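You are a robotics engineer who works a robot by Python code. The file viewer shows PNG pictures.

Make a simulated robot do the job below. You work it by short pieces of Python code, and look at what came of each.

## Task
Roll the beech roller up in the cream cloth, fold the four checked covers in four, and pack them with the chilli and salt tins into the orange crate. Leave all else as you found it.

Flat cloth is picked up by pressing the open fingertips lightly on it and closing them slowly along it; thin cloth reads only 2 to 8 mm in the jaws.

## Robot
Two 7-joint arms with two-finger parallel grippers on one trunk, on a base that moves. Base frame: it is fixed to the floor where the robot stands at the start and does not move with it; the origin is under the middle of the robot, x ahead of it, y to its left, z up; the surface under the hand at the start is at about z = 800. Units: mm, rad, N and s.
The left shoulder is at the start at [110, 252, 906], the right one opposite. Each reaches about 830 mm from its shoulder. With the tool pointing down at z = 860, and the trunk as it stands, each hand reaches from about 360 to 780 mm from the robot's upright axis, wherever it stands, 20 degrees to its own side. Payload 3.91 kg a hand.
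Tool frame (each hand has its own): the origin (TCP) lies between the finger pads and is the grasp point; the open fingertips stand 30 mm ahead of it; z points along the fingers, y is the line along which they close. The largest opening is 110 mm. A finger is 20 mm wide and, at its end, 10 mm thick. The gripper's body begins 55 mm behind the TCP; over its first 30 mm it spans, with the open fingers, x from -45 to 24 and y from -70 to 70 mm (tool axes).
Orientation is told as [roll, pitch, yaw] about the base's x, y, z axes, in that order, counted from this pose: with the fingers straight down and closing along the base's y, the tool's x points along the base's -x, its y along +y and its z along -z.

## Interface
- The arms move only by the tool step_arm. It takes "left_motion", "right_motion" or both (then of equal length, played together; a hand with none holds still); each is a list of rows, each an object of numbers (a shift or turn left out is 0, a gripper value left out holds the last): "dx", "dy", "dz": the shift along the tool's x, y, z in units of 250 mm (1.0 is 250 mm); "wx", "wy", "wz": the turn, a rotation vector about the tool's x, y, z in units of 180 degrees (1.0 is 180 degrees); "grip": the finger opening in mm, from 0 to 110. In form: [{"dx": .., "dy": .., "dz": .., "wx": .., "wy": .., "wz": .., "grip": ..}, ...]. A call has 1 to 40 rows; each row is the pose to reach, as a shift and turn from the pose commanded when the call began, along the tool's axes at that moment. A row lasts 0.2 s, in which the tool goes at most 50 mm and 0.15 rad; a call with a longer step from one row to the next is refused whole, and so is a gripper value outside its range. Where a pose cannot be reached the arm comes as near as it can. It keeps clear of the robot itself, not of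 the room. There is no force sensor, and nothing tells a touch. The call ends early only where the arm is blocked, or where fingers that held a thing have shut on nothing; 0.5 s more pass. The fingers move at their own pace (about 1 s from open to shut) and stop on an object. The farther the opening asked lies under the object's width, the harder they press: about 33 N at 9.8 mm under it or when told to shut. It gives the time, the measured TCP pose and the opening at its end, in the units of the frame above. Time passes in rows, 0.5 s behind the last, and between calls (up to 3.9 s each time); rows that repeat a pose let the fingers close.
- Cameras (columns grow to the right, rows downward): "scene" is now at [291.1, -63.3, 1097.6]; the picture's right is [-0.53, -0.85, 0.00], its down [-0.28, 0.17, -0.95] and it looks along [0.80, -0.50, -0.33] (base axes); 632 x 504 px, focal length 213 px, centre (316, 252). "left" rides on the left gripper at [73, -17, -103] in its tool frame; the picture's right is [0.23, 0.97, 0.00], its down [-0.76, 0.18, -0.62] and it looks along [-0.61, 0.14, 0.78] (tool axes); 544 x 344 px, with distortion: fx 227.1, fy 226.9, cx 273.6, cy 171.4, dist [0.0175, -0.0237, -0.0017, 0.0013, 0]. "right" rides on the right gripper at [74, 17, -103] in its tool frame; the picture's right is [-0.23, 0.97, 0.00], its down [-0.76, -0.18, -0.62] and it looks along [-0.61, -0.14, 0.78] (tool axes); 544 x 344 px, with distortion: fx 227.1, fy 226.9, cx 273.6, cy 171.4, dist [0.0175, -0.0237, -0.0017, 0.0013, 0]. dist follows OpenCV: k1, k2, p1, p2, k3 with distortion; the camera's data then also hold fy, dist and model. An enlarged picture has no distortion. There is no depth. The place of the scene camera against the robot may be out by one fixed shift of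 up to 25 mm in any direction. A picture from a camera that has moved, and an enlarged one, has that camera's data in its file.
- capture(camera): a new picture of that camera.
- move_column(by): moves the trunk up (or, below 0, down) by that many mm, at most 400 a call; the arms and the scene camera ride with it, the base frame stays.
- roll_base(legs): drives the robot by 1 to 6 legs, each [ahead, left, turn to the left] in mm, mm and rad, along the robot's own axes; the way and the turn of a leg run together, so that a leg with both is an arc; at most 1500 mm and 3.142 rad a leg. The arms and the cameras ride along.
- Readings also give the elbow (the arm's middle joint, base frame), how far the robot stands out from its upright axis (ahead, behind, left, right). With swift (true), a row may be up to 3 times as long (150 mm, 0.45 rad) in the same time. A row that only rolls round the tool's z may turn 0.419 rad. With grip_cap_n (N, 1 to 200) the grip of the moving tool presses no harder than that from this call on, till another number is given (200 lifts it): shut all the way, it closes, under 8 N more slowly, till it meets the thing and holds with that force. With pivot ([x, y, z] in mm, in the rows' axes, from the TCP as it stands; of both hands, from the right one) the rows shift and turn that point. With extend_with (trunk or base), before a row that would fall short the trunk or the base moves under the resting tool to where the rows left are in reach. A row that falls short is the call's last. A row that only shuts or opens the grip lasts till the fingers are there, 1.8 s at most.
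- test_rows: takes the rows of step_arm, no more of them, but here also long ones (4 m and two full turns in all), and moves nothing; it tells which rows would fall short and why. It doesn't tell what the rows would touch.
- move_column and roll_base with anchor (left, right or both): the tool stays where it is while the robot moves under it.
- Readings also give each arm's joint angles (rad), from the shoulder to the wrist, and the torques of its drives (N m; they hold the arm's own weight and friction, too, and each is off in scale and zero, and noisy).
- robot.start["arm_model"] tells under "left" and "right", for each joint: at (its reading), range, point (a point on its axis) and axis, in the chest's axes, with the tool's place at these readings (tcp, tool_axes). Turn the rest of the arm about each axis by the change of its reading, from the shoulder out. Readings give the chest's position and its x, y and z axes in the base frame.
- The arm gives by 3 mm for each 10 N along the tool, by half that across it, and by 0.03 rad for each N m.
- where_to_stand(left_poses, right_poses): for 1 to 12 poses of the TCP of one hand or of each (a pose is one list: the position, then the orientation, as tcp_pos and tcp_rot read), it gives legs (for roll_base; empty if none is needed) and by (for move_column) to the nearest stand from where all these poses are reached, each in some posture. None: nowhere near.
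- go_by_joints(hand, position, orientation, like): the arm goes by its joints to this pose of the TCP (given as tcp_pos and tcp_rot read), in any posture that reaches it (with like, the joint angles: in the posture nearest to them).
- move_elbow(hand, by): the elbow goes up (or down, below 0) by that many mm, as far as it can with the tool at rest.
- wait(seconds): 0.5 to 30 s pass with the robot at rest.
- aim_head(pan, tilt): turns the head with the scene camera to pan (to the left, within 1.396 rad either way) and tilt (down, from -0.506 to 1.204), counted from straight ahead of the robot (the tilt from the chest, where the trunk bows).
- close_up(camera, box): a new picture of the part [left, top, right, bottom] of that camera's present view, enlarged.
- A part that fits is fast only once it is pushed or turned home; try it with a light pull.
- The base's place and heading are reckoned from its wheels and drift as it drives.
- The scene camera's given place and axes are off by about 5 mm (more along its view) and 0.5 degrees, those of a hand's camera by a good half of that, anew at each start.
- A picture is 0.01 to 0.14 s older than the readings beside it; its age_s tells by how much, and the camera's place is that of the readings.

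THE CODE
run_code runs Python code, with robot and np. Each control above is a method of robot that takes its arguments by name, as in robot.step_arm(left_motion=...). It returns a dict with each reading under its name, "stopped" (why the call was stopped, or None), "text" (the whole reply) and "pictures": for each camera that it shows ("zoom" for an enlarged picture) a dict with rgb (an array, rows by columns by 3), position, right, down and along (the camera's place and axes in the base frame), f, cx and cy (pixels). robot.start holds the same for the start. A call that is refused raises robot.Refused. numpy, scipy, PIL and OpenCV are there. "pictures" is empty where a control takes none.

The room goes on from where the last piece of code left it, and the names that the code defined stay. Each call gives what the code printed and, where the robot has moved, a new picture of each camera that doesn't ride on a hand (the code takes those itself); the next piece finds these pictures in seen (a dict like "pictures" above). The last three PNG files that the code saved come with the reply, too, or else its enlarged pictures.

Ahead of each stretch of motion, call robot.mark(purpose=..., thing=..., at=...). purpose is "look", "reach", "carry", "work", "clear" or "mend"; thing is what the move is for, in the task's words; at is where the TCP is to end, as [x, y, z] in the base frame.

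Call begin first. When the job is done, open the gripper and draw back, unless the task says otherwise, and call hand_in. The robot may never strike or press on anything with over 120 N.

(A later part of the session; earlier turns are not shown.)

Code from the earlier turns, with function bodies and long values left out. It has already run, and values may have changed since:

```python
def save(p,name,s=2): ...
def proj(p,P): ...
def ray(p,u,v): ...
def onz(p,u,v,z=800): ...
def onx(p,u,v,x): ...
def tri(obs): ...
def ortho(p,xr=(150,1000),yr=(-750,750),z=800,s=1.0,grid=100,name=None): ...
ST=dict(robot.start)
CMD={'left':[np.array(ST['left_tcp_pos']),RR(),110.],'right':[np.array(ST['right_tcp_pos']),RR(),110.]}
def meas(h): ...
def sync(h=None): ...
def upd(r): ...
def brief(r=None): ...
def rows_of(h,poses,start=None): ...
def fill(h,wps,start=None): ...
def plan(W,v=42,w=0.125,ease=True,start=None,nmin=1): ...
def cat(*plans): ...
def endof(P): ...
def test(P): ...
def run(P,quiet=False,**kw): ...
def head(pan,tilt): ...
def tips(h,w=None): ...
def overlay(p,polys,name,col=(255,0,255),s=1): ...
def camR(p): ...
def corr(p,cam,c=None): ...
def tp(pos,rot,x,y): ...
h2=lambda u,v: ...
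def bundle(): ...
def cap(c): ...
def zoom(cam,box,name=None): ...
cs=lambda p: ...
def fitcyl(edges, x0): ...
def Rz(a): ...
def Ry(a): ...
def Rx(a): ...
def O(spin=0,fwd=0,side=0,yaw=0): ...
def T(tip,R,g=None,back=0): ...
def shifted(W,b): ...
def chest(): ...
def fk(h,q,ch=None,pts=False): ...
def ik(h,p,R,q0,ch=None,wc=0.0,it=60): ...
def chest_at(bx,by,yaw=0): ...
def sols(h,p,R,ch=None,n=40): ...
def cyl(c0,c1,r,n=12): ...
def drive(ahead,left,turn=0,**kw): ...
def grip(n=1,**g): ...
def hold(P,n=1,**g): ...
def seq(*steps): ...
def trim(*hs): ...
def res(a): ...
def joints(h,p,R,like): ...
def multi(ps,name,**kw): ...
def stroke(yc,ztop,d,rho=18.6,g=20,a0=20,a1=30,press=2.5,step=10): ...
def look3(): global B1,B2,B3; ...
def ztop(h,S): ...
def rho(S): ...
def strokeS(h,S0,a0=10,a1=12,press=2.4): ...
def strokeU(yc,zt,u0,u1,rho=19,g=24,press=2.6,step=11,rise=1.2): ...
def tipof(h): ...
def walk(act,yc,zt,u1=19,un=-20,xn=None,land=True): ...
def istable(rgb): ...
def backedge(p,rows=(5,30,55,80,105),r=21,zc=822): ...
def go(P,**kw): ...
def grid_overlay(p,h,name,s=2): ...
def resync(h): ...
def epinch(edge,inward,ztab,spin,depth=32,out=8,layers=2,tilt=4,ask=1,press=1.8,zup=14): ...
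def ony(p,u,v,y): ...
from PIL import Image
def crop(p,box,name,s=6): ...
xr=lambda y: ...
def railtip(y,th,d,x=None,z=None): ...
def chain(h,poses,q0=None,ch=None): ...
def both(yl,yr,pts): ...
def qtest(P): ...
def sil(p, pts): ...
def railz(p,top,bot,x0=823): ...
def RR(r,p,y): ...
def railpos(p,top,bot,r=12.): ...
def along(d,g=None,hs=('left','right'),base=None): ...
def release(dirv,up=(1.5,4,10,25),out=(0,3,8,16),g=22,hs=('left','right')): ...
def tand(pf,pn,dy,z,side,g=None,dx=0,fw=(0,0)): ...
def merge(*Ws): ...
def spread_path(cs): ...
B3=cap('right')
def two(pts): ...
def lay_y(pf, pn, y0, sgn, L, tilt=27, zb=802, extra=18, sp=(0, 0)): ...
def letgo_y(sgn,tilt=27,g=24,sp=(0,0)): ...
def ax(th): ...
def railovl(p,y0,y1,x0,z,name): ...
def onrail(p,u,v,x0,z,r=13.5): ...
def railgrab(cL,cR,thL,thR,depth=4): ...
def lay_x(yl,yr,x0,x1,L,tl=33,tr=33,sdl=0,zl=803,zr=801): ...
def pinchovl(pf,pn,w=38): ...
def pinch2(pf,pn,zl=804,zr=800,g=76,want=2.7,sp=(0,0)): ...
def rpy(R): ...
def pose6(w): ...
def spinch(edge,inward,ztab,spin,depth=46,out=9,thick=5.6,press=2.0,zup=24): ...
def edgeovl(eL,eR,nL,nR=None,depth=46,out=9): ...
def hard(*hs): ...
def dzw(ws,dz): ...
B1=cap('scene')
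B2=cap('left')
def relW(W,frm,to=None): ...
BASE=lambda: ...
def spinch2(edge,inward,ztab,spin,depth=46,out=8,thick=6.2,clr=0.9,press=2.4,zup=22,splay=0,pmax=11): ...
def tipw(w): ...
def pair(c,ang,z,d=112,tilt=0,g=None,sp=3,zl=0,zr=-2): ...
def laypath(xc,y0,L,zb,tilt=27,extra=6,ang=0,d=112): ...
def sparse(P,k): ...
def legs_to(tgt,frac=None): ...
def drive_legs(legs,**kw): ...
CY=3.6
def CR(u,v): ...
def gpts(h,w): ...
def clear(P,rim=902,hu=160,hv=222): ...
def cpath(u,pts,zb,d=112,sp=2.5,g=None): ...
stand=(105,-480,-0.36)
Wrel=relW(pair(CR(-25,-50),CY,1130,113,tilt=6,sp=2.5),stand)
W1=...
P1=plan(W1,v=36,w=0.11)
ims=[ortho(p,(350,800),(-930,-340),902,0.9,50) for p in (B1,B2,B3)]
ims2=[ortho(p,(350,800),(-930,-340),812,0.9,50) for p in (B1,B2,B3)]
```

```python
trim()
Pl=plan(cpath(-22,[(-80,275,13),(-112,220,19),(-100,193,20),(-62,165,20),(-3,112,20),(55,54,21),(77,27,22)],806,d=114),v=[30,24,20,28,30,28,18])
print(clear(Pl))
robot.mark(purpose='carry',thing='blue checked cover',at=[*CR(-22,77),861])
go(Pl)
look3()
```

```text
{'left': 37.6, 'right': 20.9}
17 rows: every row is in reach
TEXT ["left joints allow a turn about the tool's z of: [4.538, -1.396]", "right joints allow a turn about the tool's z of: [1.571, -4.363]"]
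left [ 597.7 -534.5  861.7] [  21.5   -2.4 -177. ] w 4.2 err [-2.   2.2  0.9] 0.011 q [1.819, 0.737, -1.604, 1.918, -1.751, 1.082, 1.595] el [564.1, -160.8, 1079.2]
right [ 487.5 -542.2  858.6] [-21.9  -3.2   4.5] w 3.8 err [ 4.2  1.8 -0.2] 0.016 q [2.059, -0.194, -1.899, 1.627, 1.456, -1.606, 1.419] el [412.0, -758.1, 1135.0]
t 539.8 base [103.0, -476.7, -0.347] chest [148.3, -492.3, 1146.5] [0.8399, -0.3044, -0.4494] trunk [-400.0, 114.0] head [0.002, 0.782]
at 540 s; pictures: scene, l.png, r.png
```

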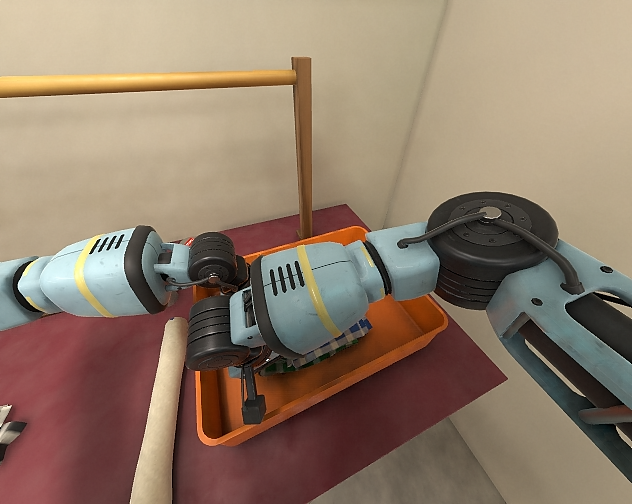

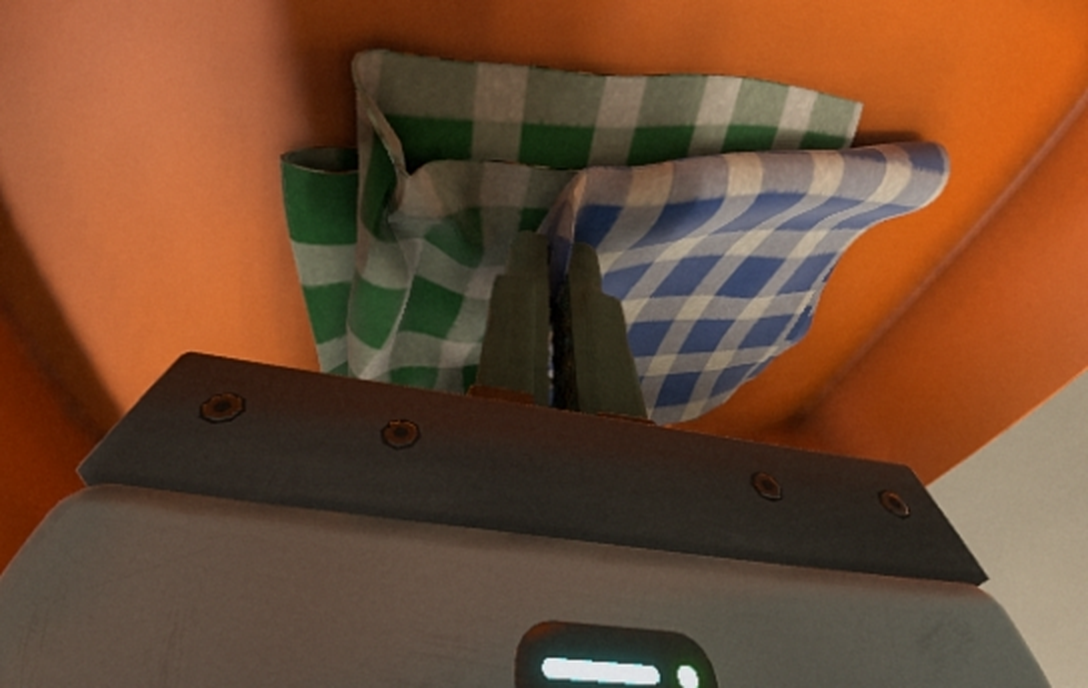

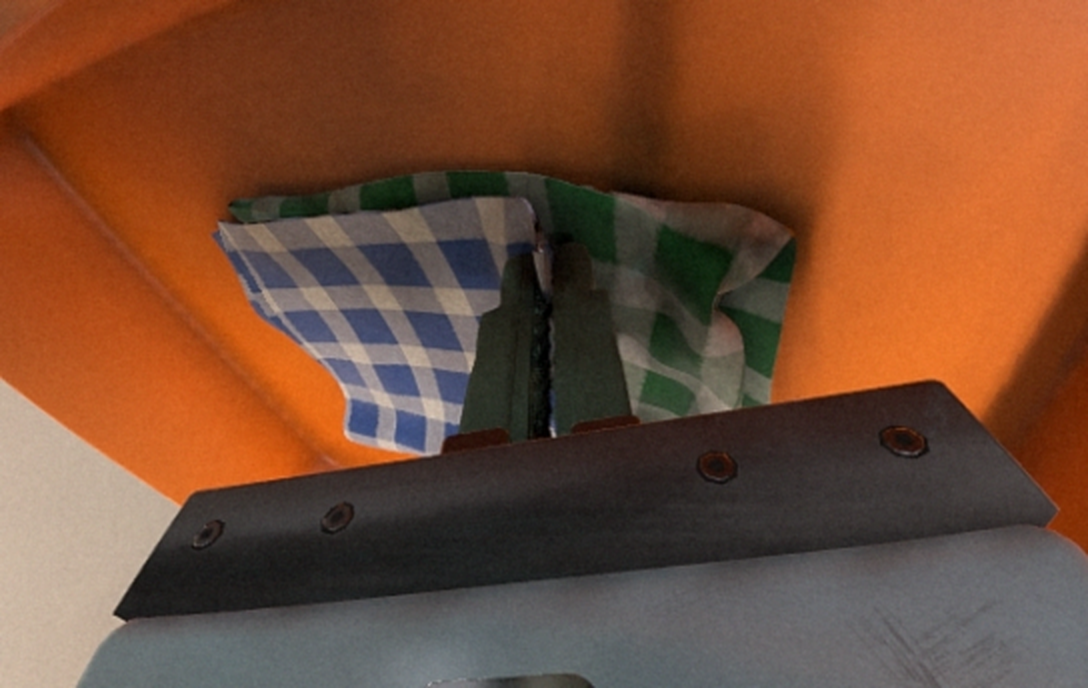

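```python
robot.mark(purpose='clear',thing='blue checked cover',at=[*CR(-22,118),945])
Wg=cpath(-22,[(79,26,22),(85,26,22),(93,27,20),(103,29,18),(113,33,15),(120,44,12),(121,72,8),(120,108,5)],806,d=114,g=26)
Pg={h:[(w[0],w[1],w[2]) for w in Wg[h]] for h in Wg}
print(clear(Pg))
go(Pg)
look3()
ims=[ortho(p,(400,720),(-830,-440),822,1.6,50) for p in (B2,B3)]
Image.fromarray(np.hstack(ims)).save('o.png')
```

```text
{'left': 19.1, 'right': 18.9}
8 rows: every row is in reach
TEXT ["left joints allow a turn about the tool's z of: [4.538, -1.396]", "right joints allow a turn about the tool's z of: [1.571, -4.363]"]
left [ 595.5 -500.4  945. ] [   4.7   -2.7 -176.4] w 26.2 err [-2.   1.9  1.1] 0.007 q [2.046, 0.693, -1.592, 1.918, -1.529, 1.47, 1.635] el [574.1, -176.9, 1139.0]
right [ 484.4 -508.6  942.5] [-4.6 -3.4  3.7] w 25.8 err [3.2 1.1 0.6] 0.018 q [2.115, -0.08, -1.656, 1.73, 1.562, -1.538, 1.398] el [406.9, -794.0, 1161.0]
t 541.9 base [103.0, -476.7, -0.347] chest [148.3, -492.3, 1146.6] [0.84, -0.3043, -0.4492] trunk [-400.0, 114.0] head [0.002, 0.782]
at 542 s; pictures: scene, l.png, r.png, o.png
```

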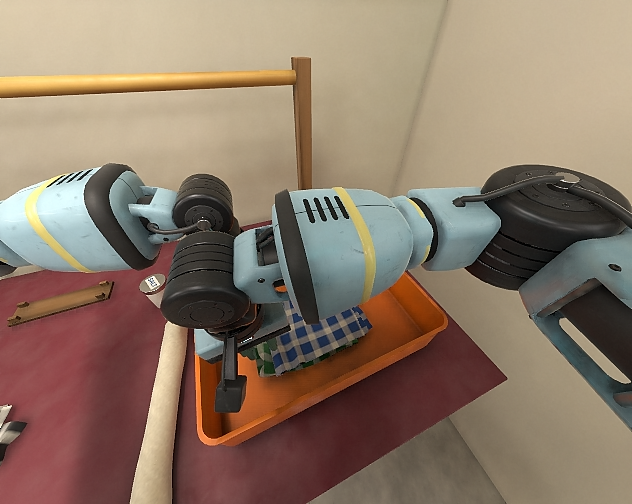

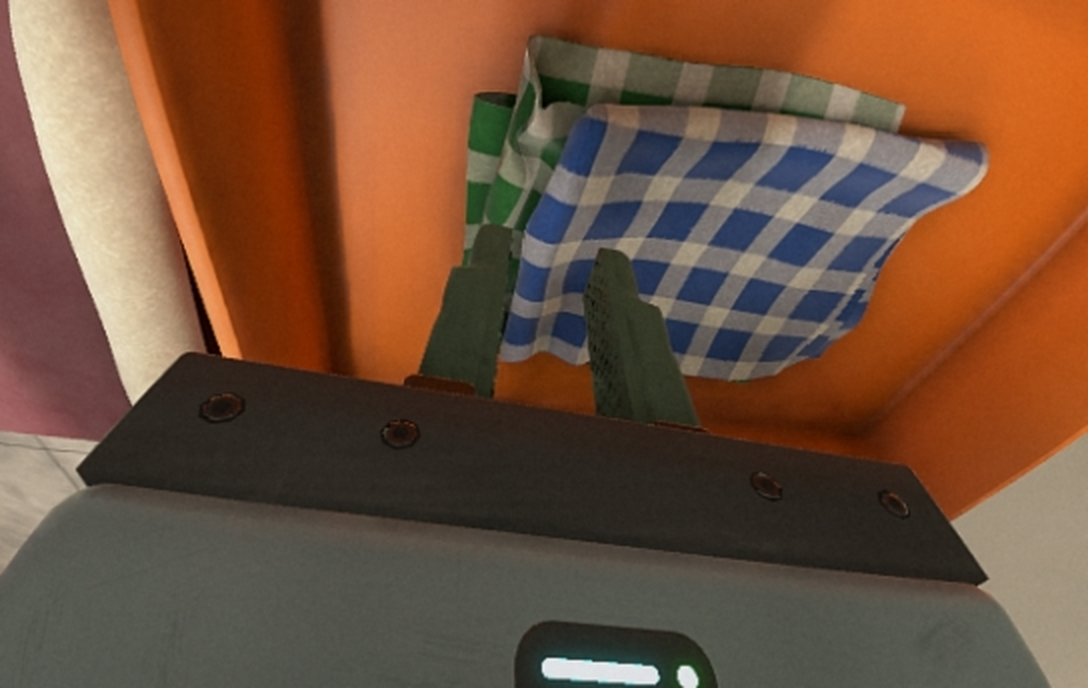

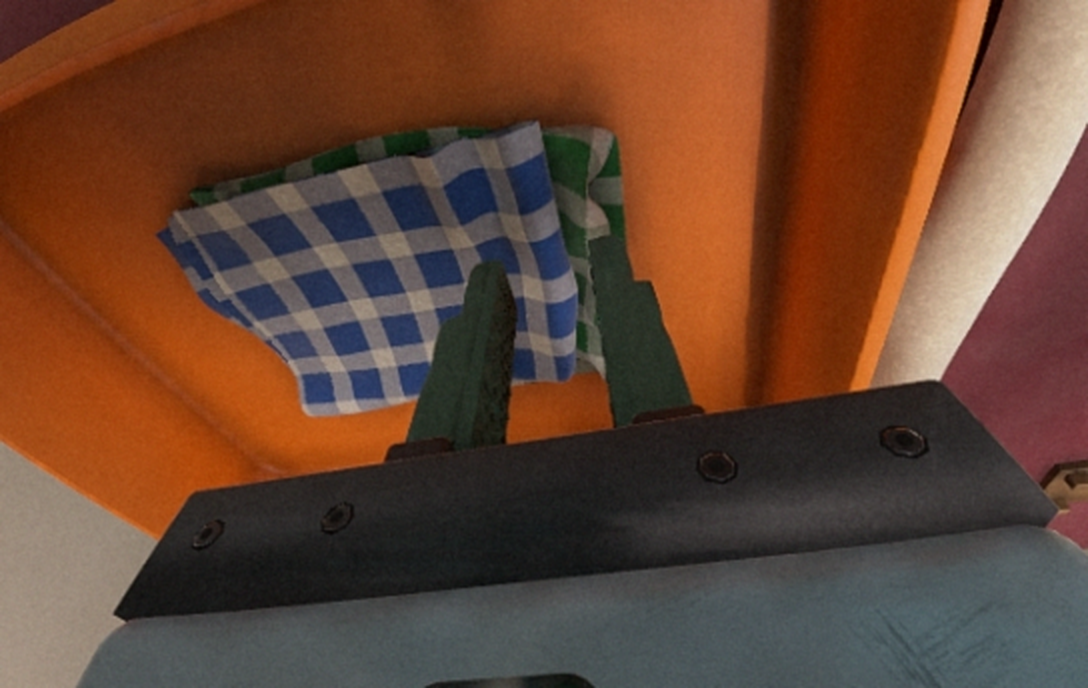

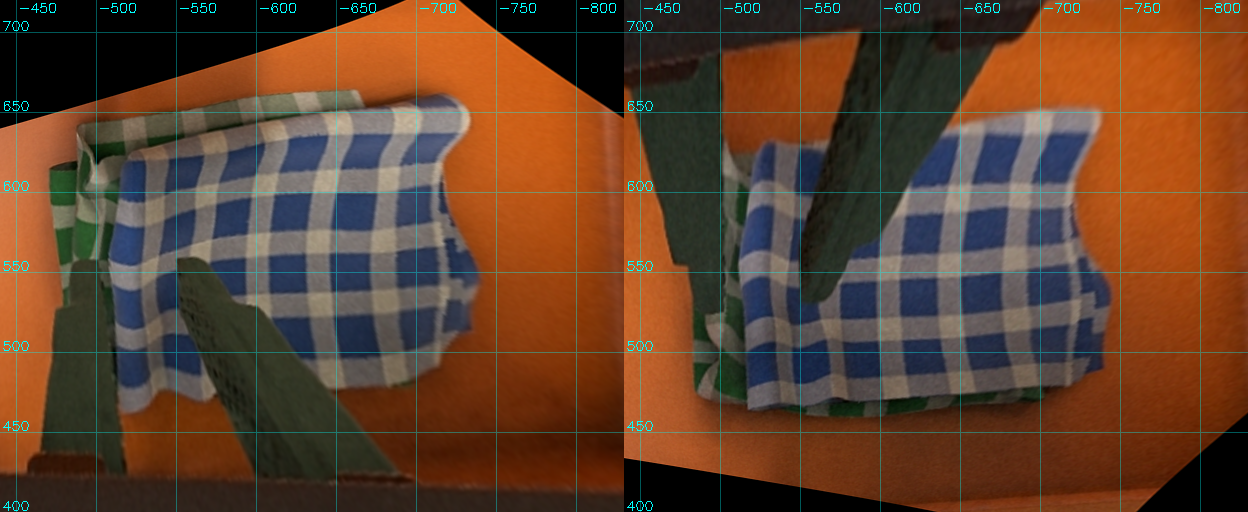

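```python
st=(35,-128,0.03)
trim()
robot.mark(purpose='reach',thing='black checked cover',at=[385,35,835])
Wr=relW({'left':[T([392,92,945],O(263,5,-4),52)],'right':[T([378,-26,945],O(83,5,4),52)]},st)
W=merge(pair(CR(-32,126),14,940,118,g=34,sp=3),Wr)
P=plan(W); print(clear(P))
go(P,quiet=True)
drive_legs(legs_to(st))
look3()
a=ortho(B2,(320,620),(-100,140),808,2.5,20); b=ortho(B3,(320,620),(-100,140),808,2.5,20)
Image.fromarray(np.hstack([a,b])).save('o.png')
```

```text
{'left': 39.7, 'right': 45.4}
10 rows: every row is in reach
left [387.8  88.3 975.8] [  5.2  -3.  -97.1] w 51.2 err [ 0.  -2.7  1. ] 0.009 q [2.14, 1.021, -1.576, 2.419, -1.543, 1.506, 2.822] el [282.1, 396.0, 1158.0]
right [372.4 -32.9 974.4] [-4.9 -5.2 82.7] w 51.8 err [-1.5 -1.8 -0.4] 0.015 q [2.138, 0.01, -1.573, 1.918, 1.546, -1.496, 0.503] el [436.1, -345.8, 1170.9]
t 548.2 base [33.6, -131.4, 0.031] chest [80.0, -130.2, 1146.4] [0.8929, 0.0247, -0.4496] trunk [-401.0, 114.0] head [0.002, 0.782]
at 548 s; pictures: scene, l.png, r.png, o.png
```

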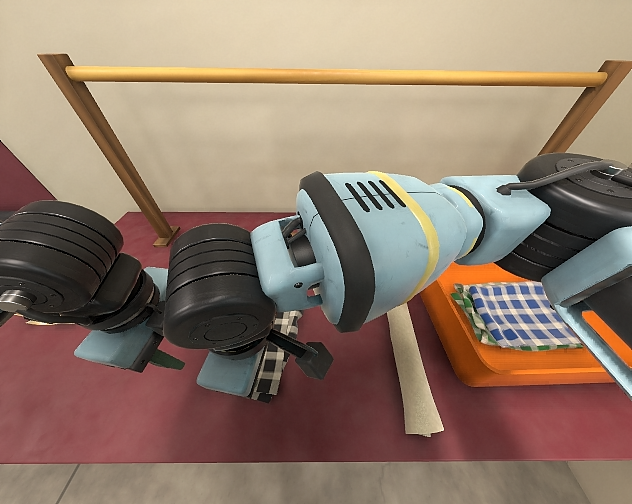

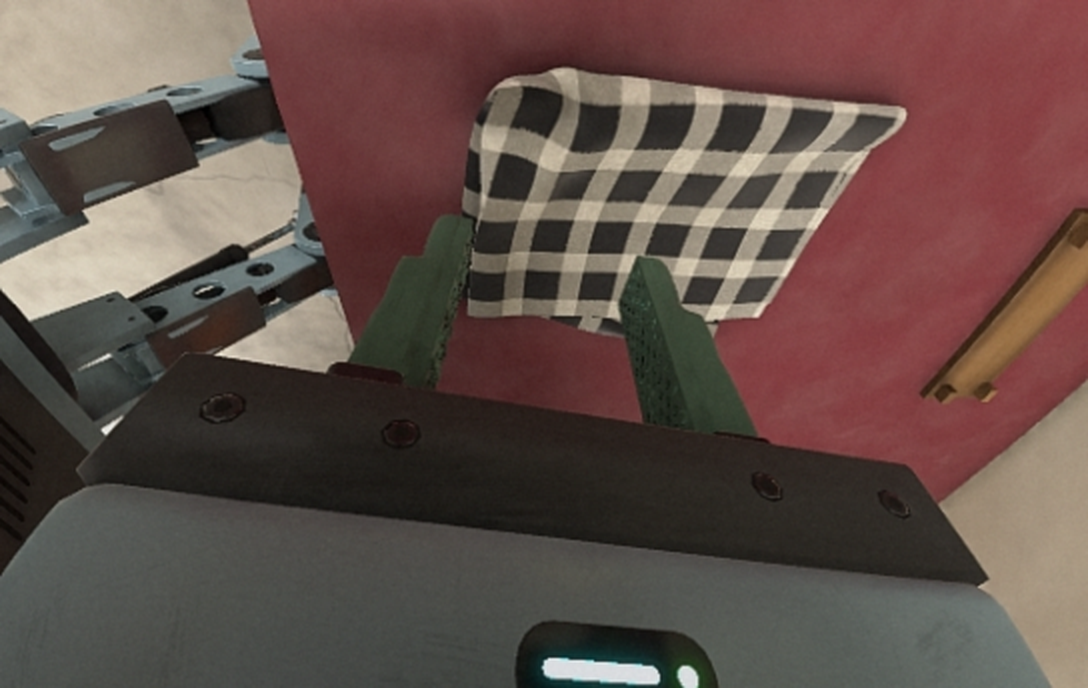

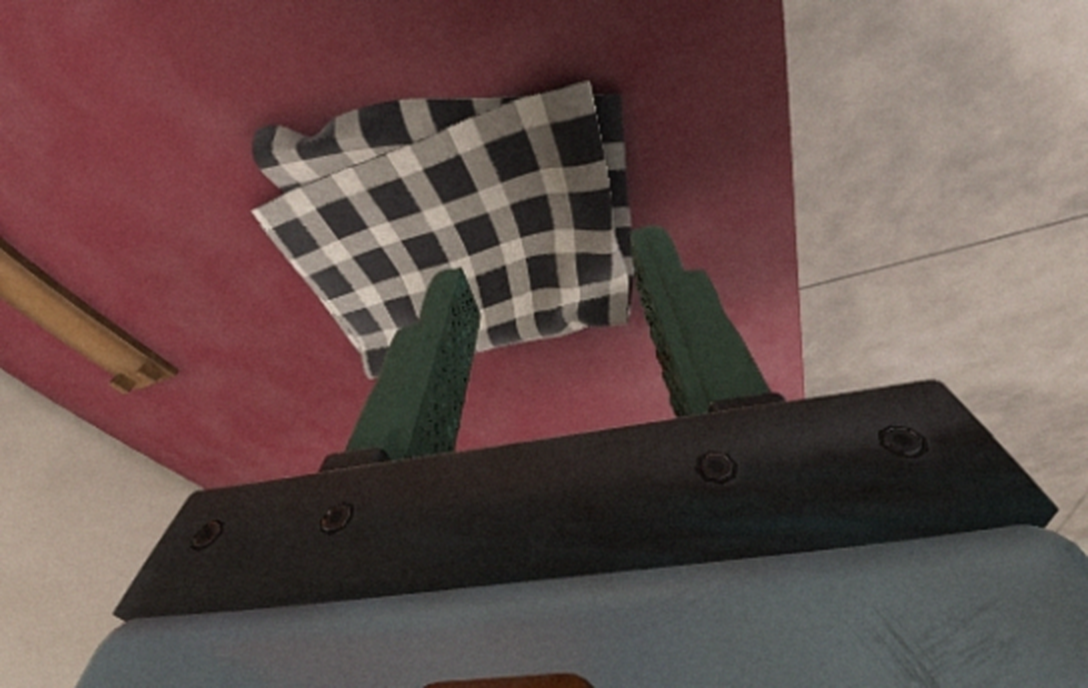

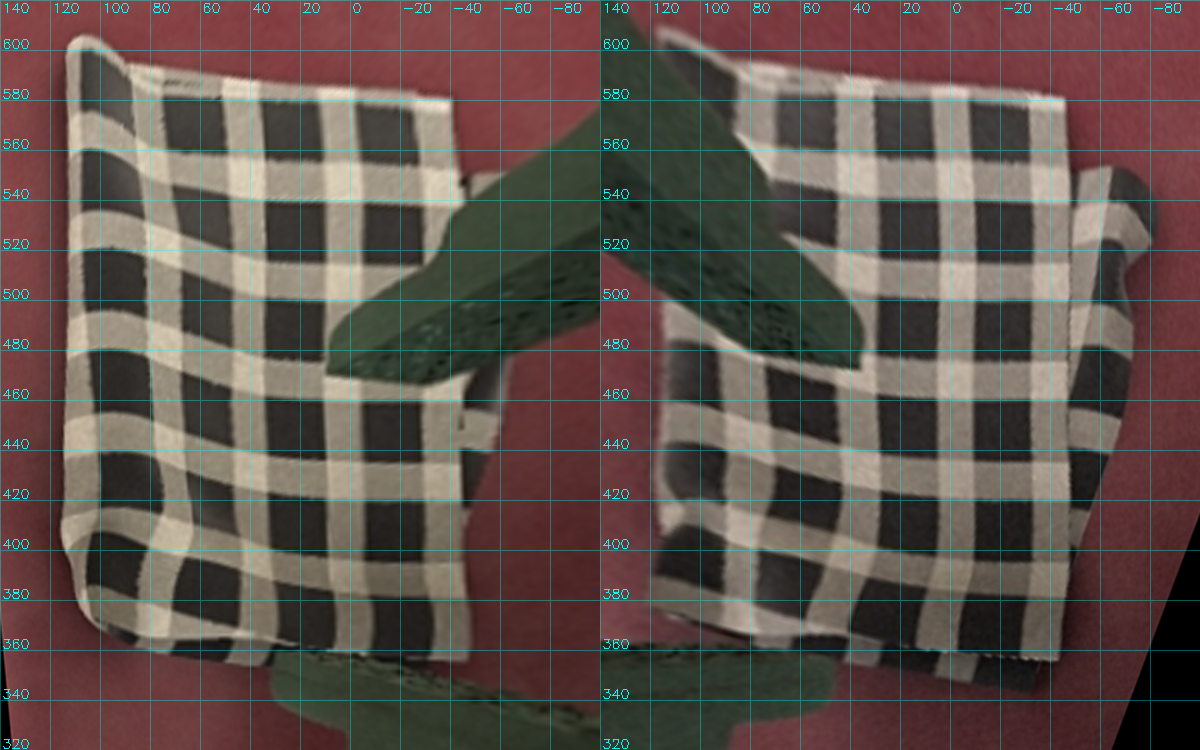

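```python
trim()
a_=-7.5; nb=(np.cos(np.radians(a_)),np.sin(np.radians(a_)))
apL,clL=spinch2((363,95.5),nb,802.0,270+a_,depth=50,out=9,splay=-2.7)
apR,clR=spinch2((346.5,-16.5),nb,801.5,90+a_,depth=50,out=9,splay=2.7)
P=plan({'left':apL,'right':apR},v=[34,12,4])
print(qtest(cat(P,{'left':clL,'right':clR})))
go(P)
look3()
```

```text
every row is in reach
8 rows: every row is in reach
TEXT ["left joints allow a turn about the tool's z of: [5.934, -0.175]", "right joints allow a turn about the tool's z of: [2.793, -3.491]"]
left [380.4  95.7 834.8] [  4.2  -2.2 -98.1] w 58.2 err [-0.8  1.2  1.1] 0.013 q [1.847, 1.007, -1.792, 2.361, -1.979, 1.319, 2.815] el [281.0, 392.9, 1092.0]
right [365.1 -18.8 835.4] [-4.9 -3.5 82.1] w 58.6 err [0.8 1.5 2.2] 0.019 q [1.932, -0.08, -1.829, 1.808, 1.3, -1.346, 0.539] el [430.0, -317.0, 1095.0]
t 550.1 base [33.6, -131.3, 0.031] chest [80.0, -130.4, 1146.5] [0.8929, 0.0249, -0.4495] trunk [-401.0, 114.0] head [0.002, 0.782]
at 550 s; pictures: scene, l.png, r.png
```

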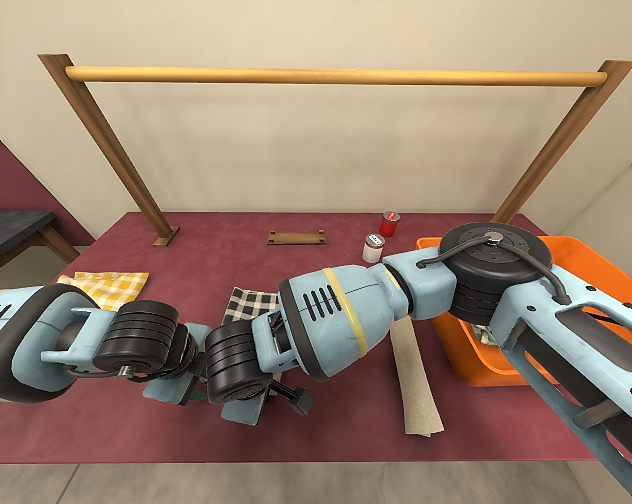

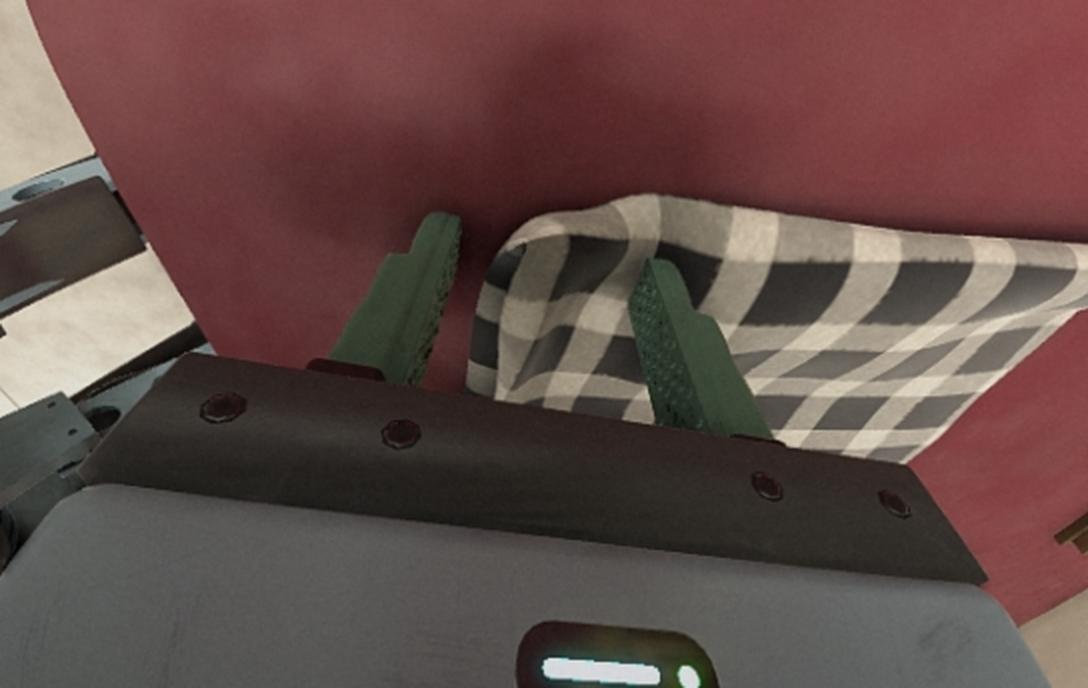

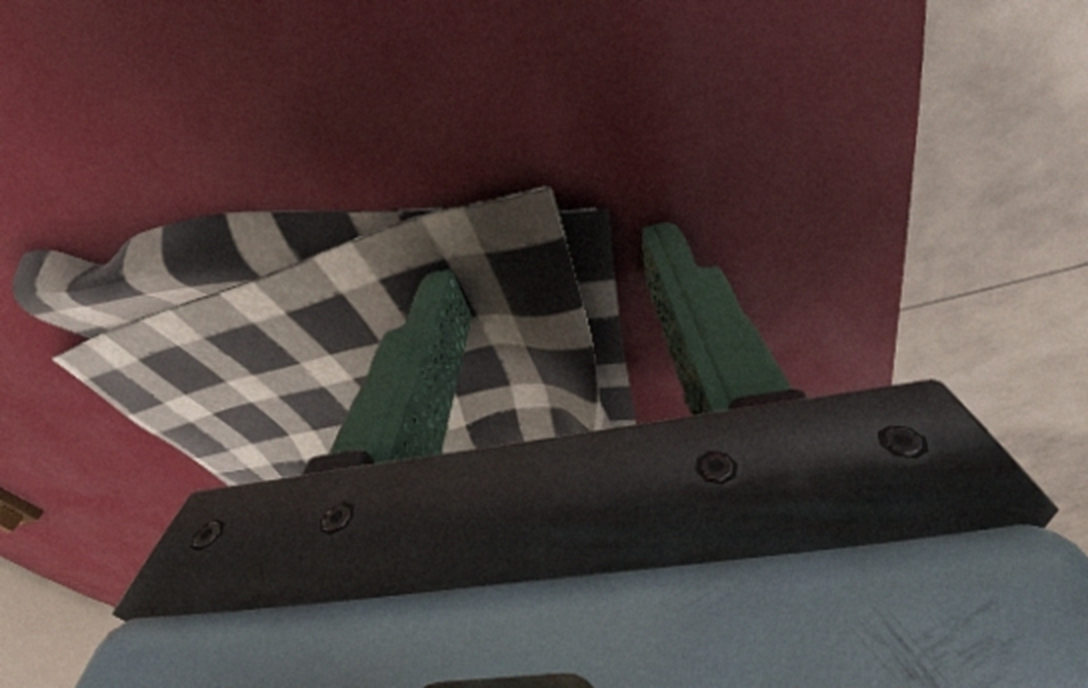

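```python
run({'left':dzw(clL,-1.3),'right':dzw(clR,-0.2)})
print(tipof('left'),tipof('right'))
wl,wr=ST['left_gripper_width'],ST['right_gripper_width']
if min(wl,wr)>3.4:
    robot.mark(purpose='carry',thing='black checked cover',at=[*CR(-25,90),875])
    cb=(tipw(CMD['left'])+tipw(CMD['right']))[:2]/2; dv=tipw(CMD['left'])-tipw(CMD['right']); dK=np.linalg.norm(dv[:2]); aK=np.degrees(np.arctan2(dv[1],dv[0])); print(dK,aK)
    go(plan(pair(cb+[14,0],aK,868,dK,tilt=7,sp=2.7),v=22))
look3()
Z1=zoom('left',[200,20,400,200],'z1.png'); Z2=zoom('right',[130,40,370,220],'z2.png')
```

```text
TEXT ["left joints allow a turn about the tool's z of: [6.109, -0.175]", "right joints allow a turn about the tool's z of: [2.967, -3.491]"]
left [402.5  93.2 836.1] [ 10.8  -2.5 -98.2] w 5.8 err [-0.6  1.6  0.8] 0.006 q [1.826, 1.011, -1.773, 2.358, -2.094, 1.285, 2.834] el [278.8, 393.9, 1089.2]
right [387.5 -21.6 836.6] [-11.6  -3.4  82.6] w 4.8 err [1.2 1.6 0.7] 0.018 q [1.96, -0.089, -1.859, 1.803, 1.216, -1.368, 0.562] el [431.0, -314.0, 1102.9]
t 552.8 base [33.6, -131.3, 0.031] chest [79.9, -130.3, 1146.4] [0.8929, 0.0248, -0.4496] trunk [-401.0, 114.0] head [0.002, 0.782]
[408.6  89.5 805.9] [392.1 -22.5 806.5]
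113.20887774375294 81.61938677707235
4 rows: every row is in reach
TEXT ["left joints allow a turn about the tool's z of: [5.76, -0.175]", "right joints allow a turn about the tool's z of: [2.793, -3.491]"]
left [418.7  91.3 897.9] [  6.6  -2.5 -98.9] w 4.8 err [-0.5 -0.1  0.2] 0.009 q [1.976, 0.99, -1.689, 2.318, -1.801, 1.384, 2.74] el [291.0, 390.0, 1121.9]
right [402.9 -22.9 896.4] [-7.6 -3.2 81.6] w 4.8 err [0.6 0.5 0.7] 0.016 q [2.03, -0.04, -1.724, 1.791, 1.386, -1.429, 0.461] el [434.9, -329.2, 1130.9]
t 554.2 base [33.6, -131.3, 0.031] chest [80.0, -130.2, 1146.9] [0.8932, 0.0248, -0.449] trunk [-401.0, 114.0] head [0.002, 0.782]
at 554 s; pictures: scene, r.png, z1.png, z2.png
```

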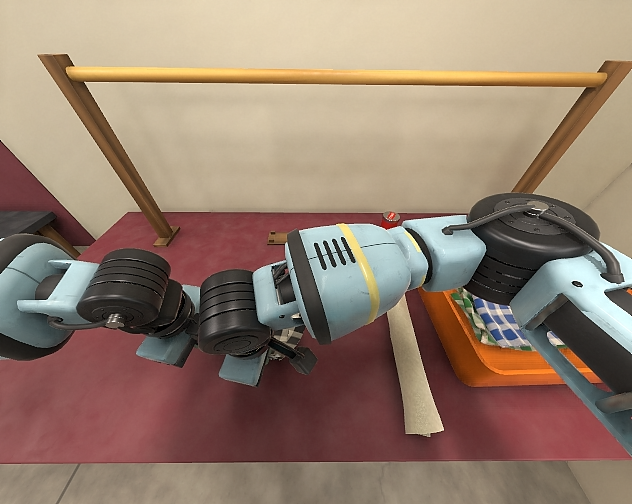

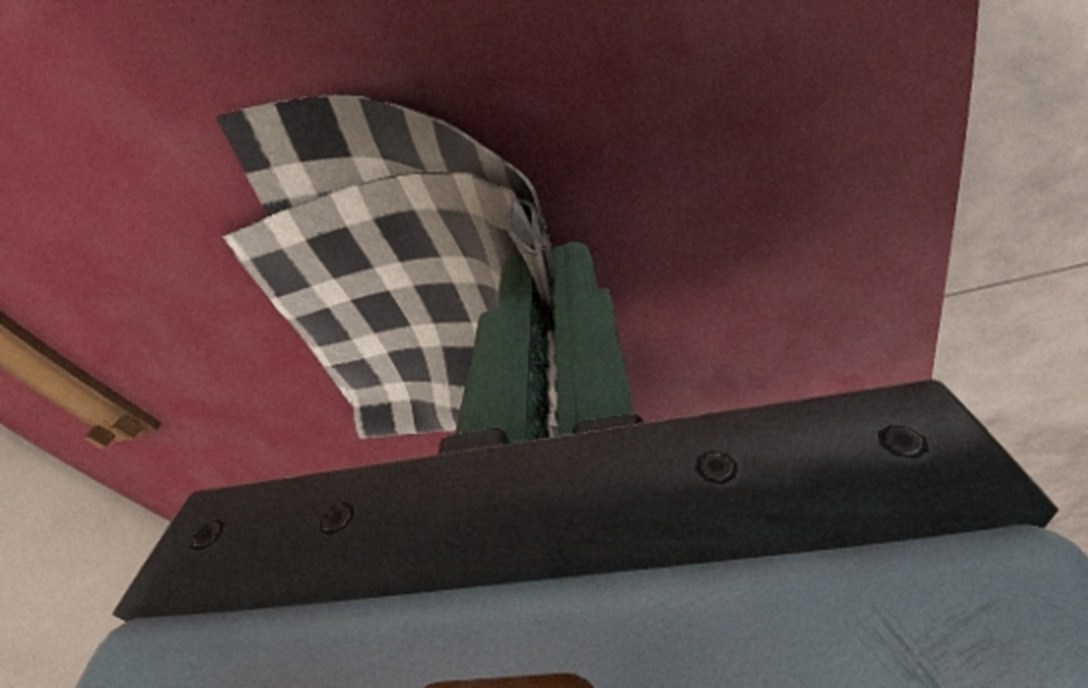

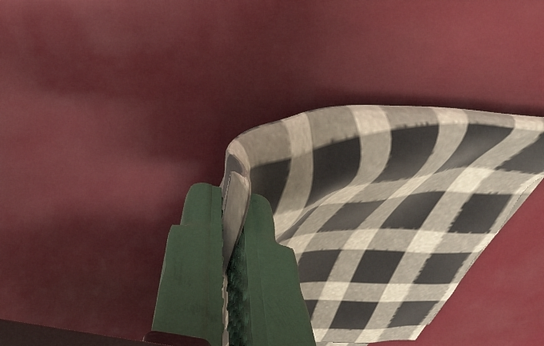

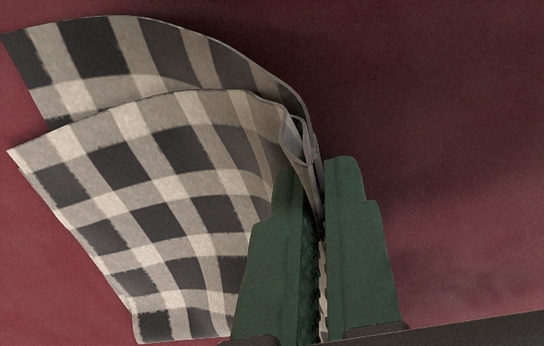

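```python
print(onz(B3,218/2,116/2,806),onz(B3,224/2,236/2,810))
ortho(B3,(380,640),(-130,140),806,3,20,'o.png');
Z2=zoom('right',[95,35,215,135],'z2.png')
```

```text
[528.4 -96.  806. ] [569.6 -54.4 810. ]
at 554 s; pictures: o.png, z2.png
```

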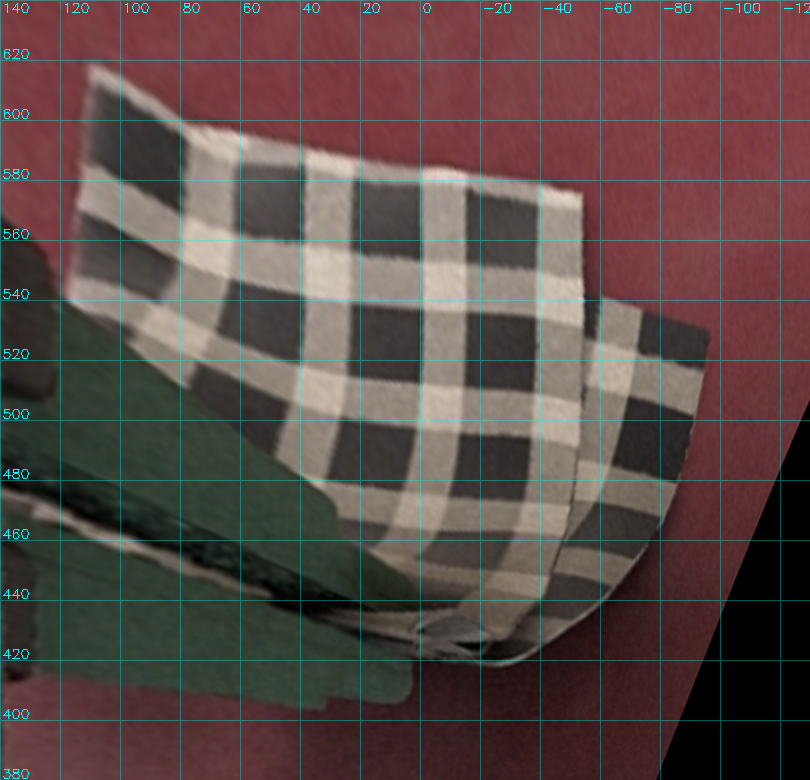

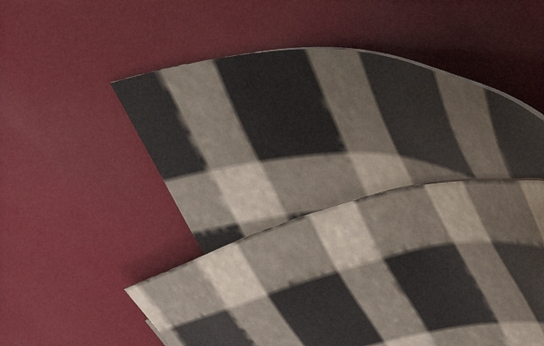

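```python
robot.mark(purpose='mend',thing='black checked cover',at=[512,-93,835])
nK=np.array([np.cos(np.radians(aK-90)),np.sin(np.radians(aK-90))])
W=merge(pair(cb+nK*2,aK,835,dK,tilt=11,sp=2.7,zr=-1),pair(cb-nK*7,aK,815,dK,tilt=14,sp=2.7,zr=-1))
Pa=plan(W,v=[22,14])
Wg=merge(*[pair(cb-nK*o,aK,z,dK,tilt=t,g=26,sp=2.7,zr=-1) for o,z,t in ((9,814,14),(15,814,13),(23,816,11),(32,819,8),(39,826,6),(41,842,4))])
Pb={h:[(w[0],w[1],w[2]) for w in Wg[h]] for h in Wg}
Pab=cat(Pa,Pb)
Pc=plan({'left':[T([400,100,875],O(262,2,-2),45),T([535,103,855],O(268),75)],'right':[T([385,-40,875],O(70,2,2),18),T([505,-95,845],O(-10),1)]},start=endof(Pab))
print(qtest(cat(Pab,Pc)))
go(cat(Pab,Pc))
look3()
a=ortho(B2,(400,640),(-130,140),807,2.8,20); b=ortho(B3,(400,640),(-130,140),805,2.8,20)
Image.fromarray(np.hstack([a,b])).save('o.png')
```

```text
every row is in reach
25 rows: every row is in reach
TEXT ["left joints allow a turn about the tool's z of: [5.411, -0.349]", "right joints allow a turn about the tool's z of: [1.396, -4.538]"]
left [534.5 103.8 884.2] [  0.    0.5 -92.4] w 73.6 err [-0.5  0.8 -0.8] 0.012 q [1.979, 0.771, -1.682, 1.785, -1.649, 1.44, 2.524] el [343.8, 339.9, 1119.1]
right [505.7 -95.  875.2] [  0.5  -0.4 -10.6] w 0.0 err [ 0.7 -0.   0.2] 0.015 q [1.946, 0.159, -1.674, 1.569, 1.473, -1.445, 1.634] el [437.1, -394.9, 1104.0]
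t 559.7 base [33.6, -131.3, 0.031] chest [80.0, -130.1, 1146.4] [0.8929, 0.0248, -0.4496] trunk [-401.0, 114.0] head [0.002, 0.782]
at 560 s; pictures: scene, l.png, r.png, o.png
```

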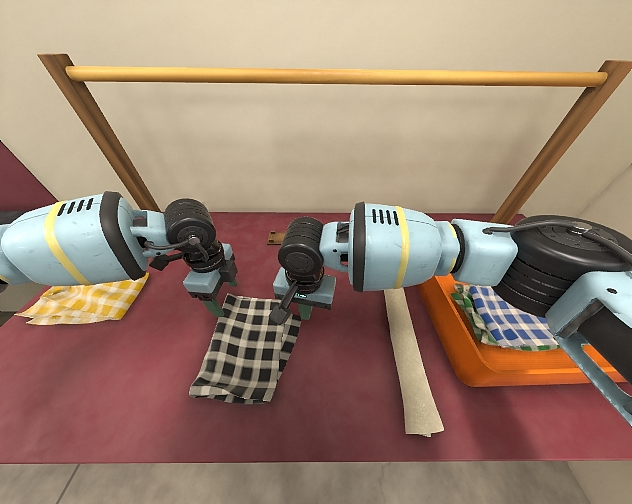

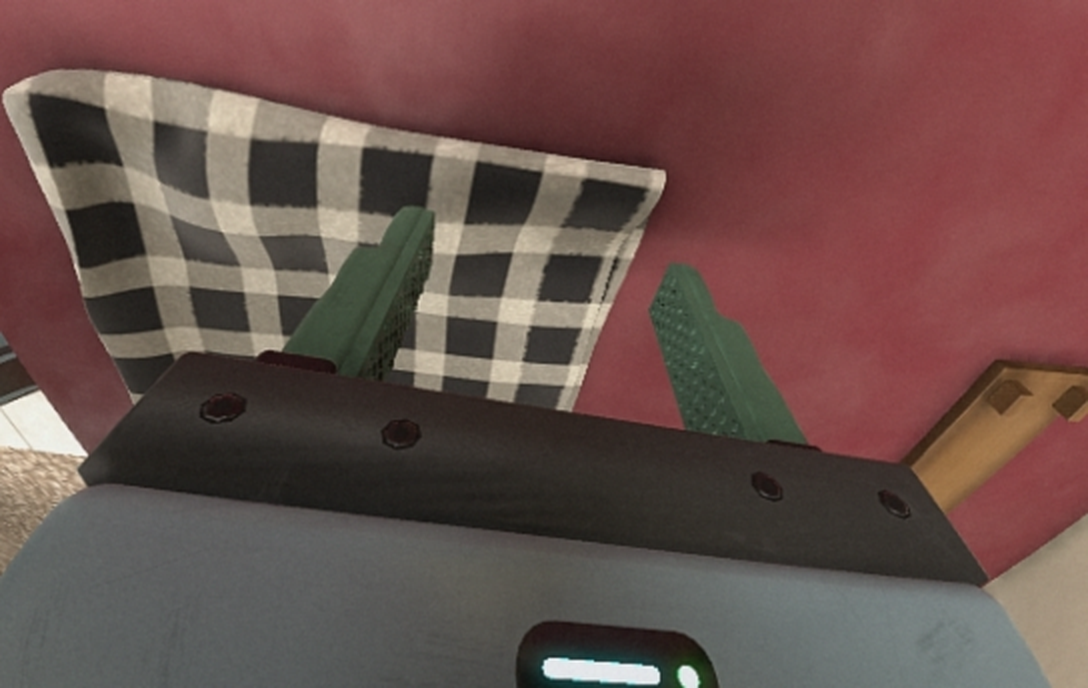

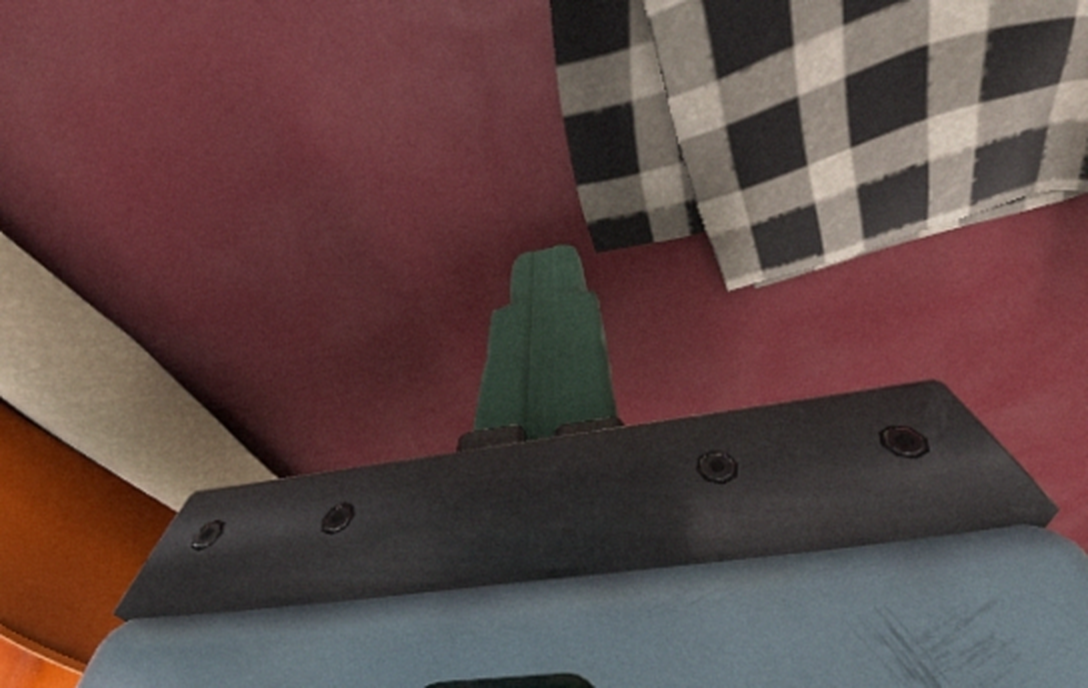

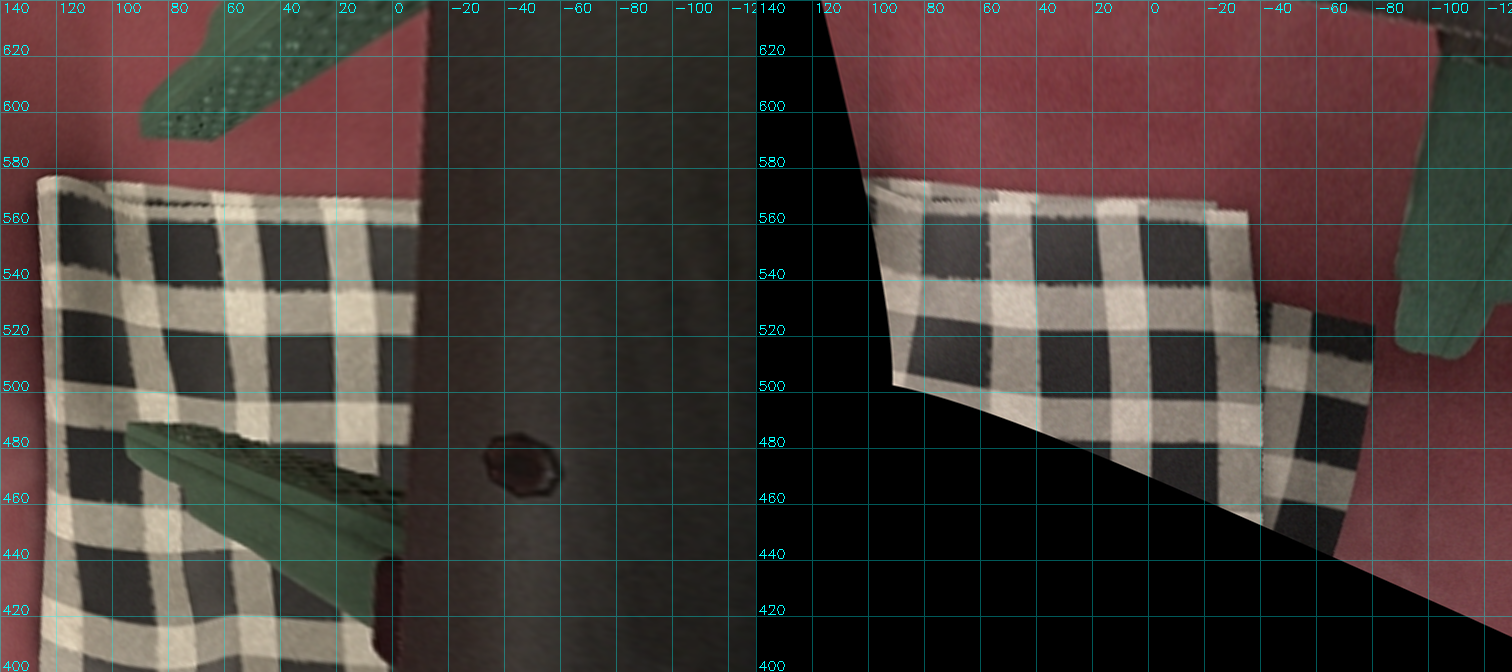

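```python
trim()
P=plan({'left':[T([521,113,828],O(269),66),T([521,113,811],O(269),66),T([521,113,803.5],O(269),66)],
        'right':[T([510,-80,822],O(-9),1),T([510,-79.5,810],O(-9),1),T([510,-79.5,802.0],O(-9),1)]},v=[20,12,4])
go(P)
go(plan({'right':[T([530,-67,802.0],O(-5),1),T([548,-53,802.0],O(-2),1)]},v=7))
look3()
a=ortho(B2,(400,640),(-130,140),807,2.8,20); b=ortho(B3,(400,640),(-130,140),805,2.8,20)
Image.fromarray(np.hstack([a,b])).save('o.png')
Z1=zoom('scene',[175,280,325,415],'z1.png')
```

```text
6 rows: every row is in reach
TEXT ["left joints allow a turn about the tool's z of: [5.411, -0.349]", "right joints allow a turn about the tool's z of: [1.396, -4.538]"]
left [520.7 112.7 836.5] [  0.2   0.5 -91.1] w 65.6 err [-0.3 -0.3  3. ] 0.010 q [1.916, 0.798, -1.742, 1.806, -1.724, 1.346, 2.559] el [336.2, 347.1, 1100.0]
right [509.8 -79.  833.8] [ 0.5 -0.4 -9.5] w 0.0 err [-0.2  0.5  1.8] 0.014 q [1.874, 0.096, -1.705, 1.464, 1.417, -1.398, 1.587] el [434.1, -375.0, 1078.1]
t 561.3 base [33.5, -131.2, 0.031] chest [79.3, -130.3, 1145.4] [0.8925, 0.0249, -0.4504] trunk [-401.0, 114.0] head [0.002, 0.782]
8 rows: every row is in reach
TEXT ["right joints allow a turn about the tool's z of: [1.745, -4.189]"]
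left [520.9 112.7 836.5] [  0.2   0.5 -91.1] w 65.6 err [-0.1 -0.3  3. ] 0.010 q [1.916, 0.798, -1.742, 1.805, -1.724, 1.346, 2.559] el [336.0, 347.0, 1100.9]
right [547.2 -52.8 833.7] [ 0.6 -0.7 -2.5] w 0.0 err [-0.8  0.2  1.7] 0.018 q [1.878, -0.021, -1.7, 1.215, 1.452, -1.386, 1.328] el [430.9, -336.0, 1079.0]
t 563.5 base [33.6, -131.3, 0.031] chest [79.5, -130.3, 1145.6] [0.8926, 0.0249, -0.4502] trunk [-401.0, 114.0] head [0.002, 0.782]
at 564 s; pictures: scene, r.png, o.png, z1.png
```

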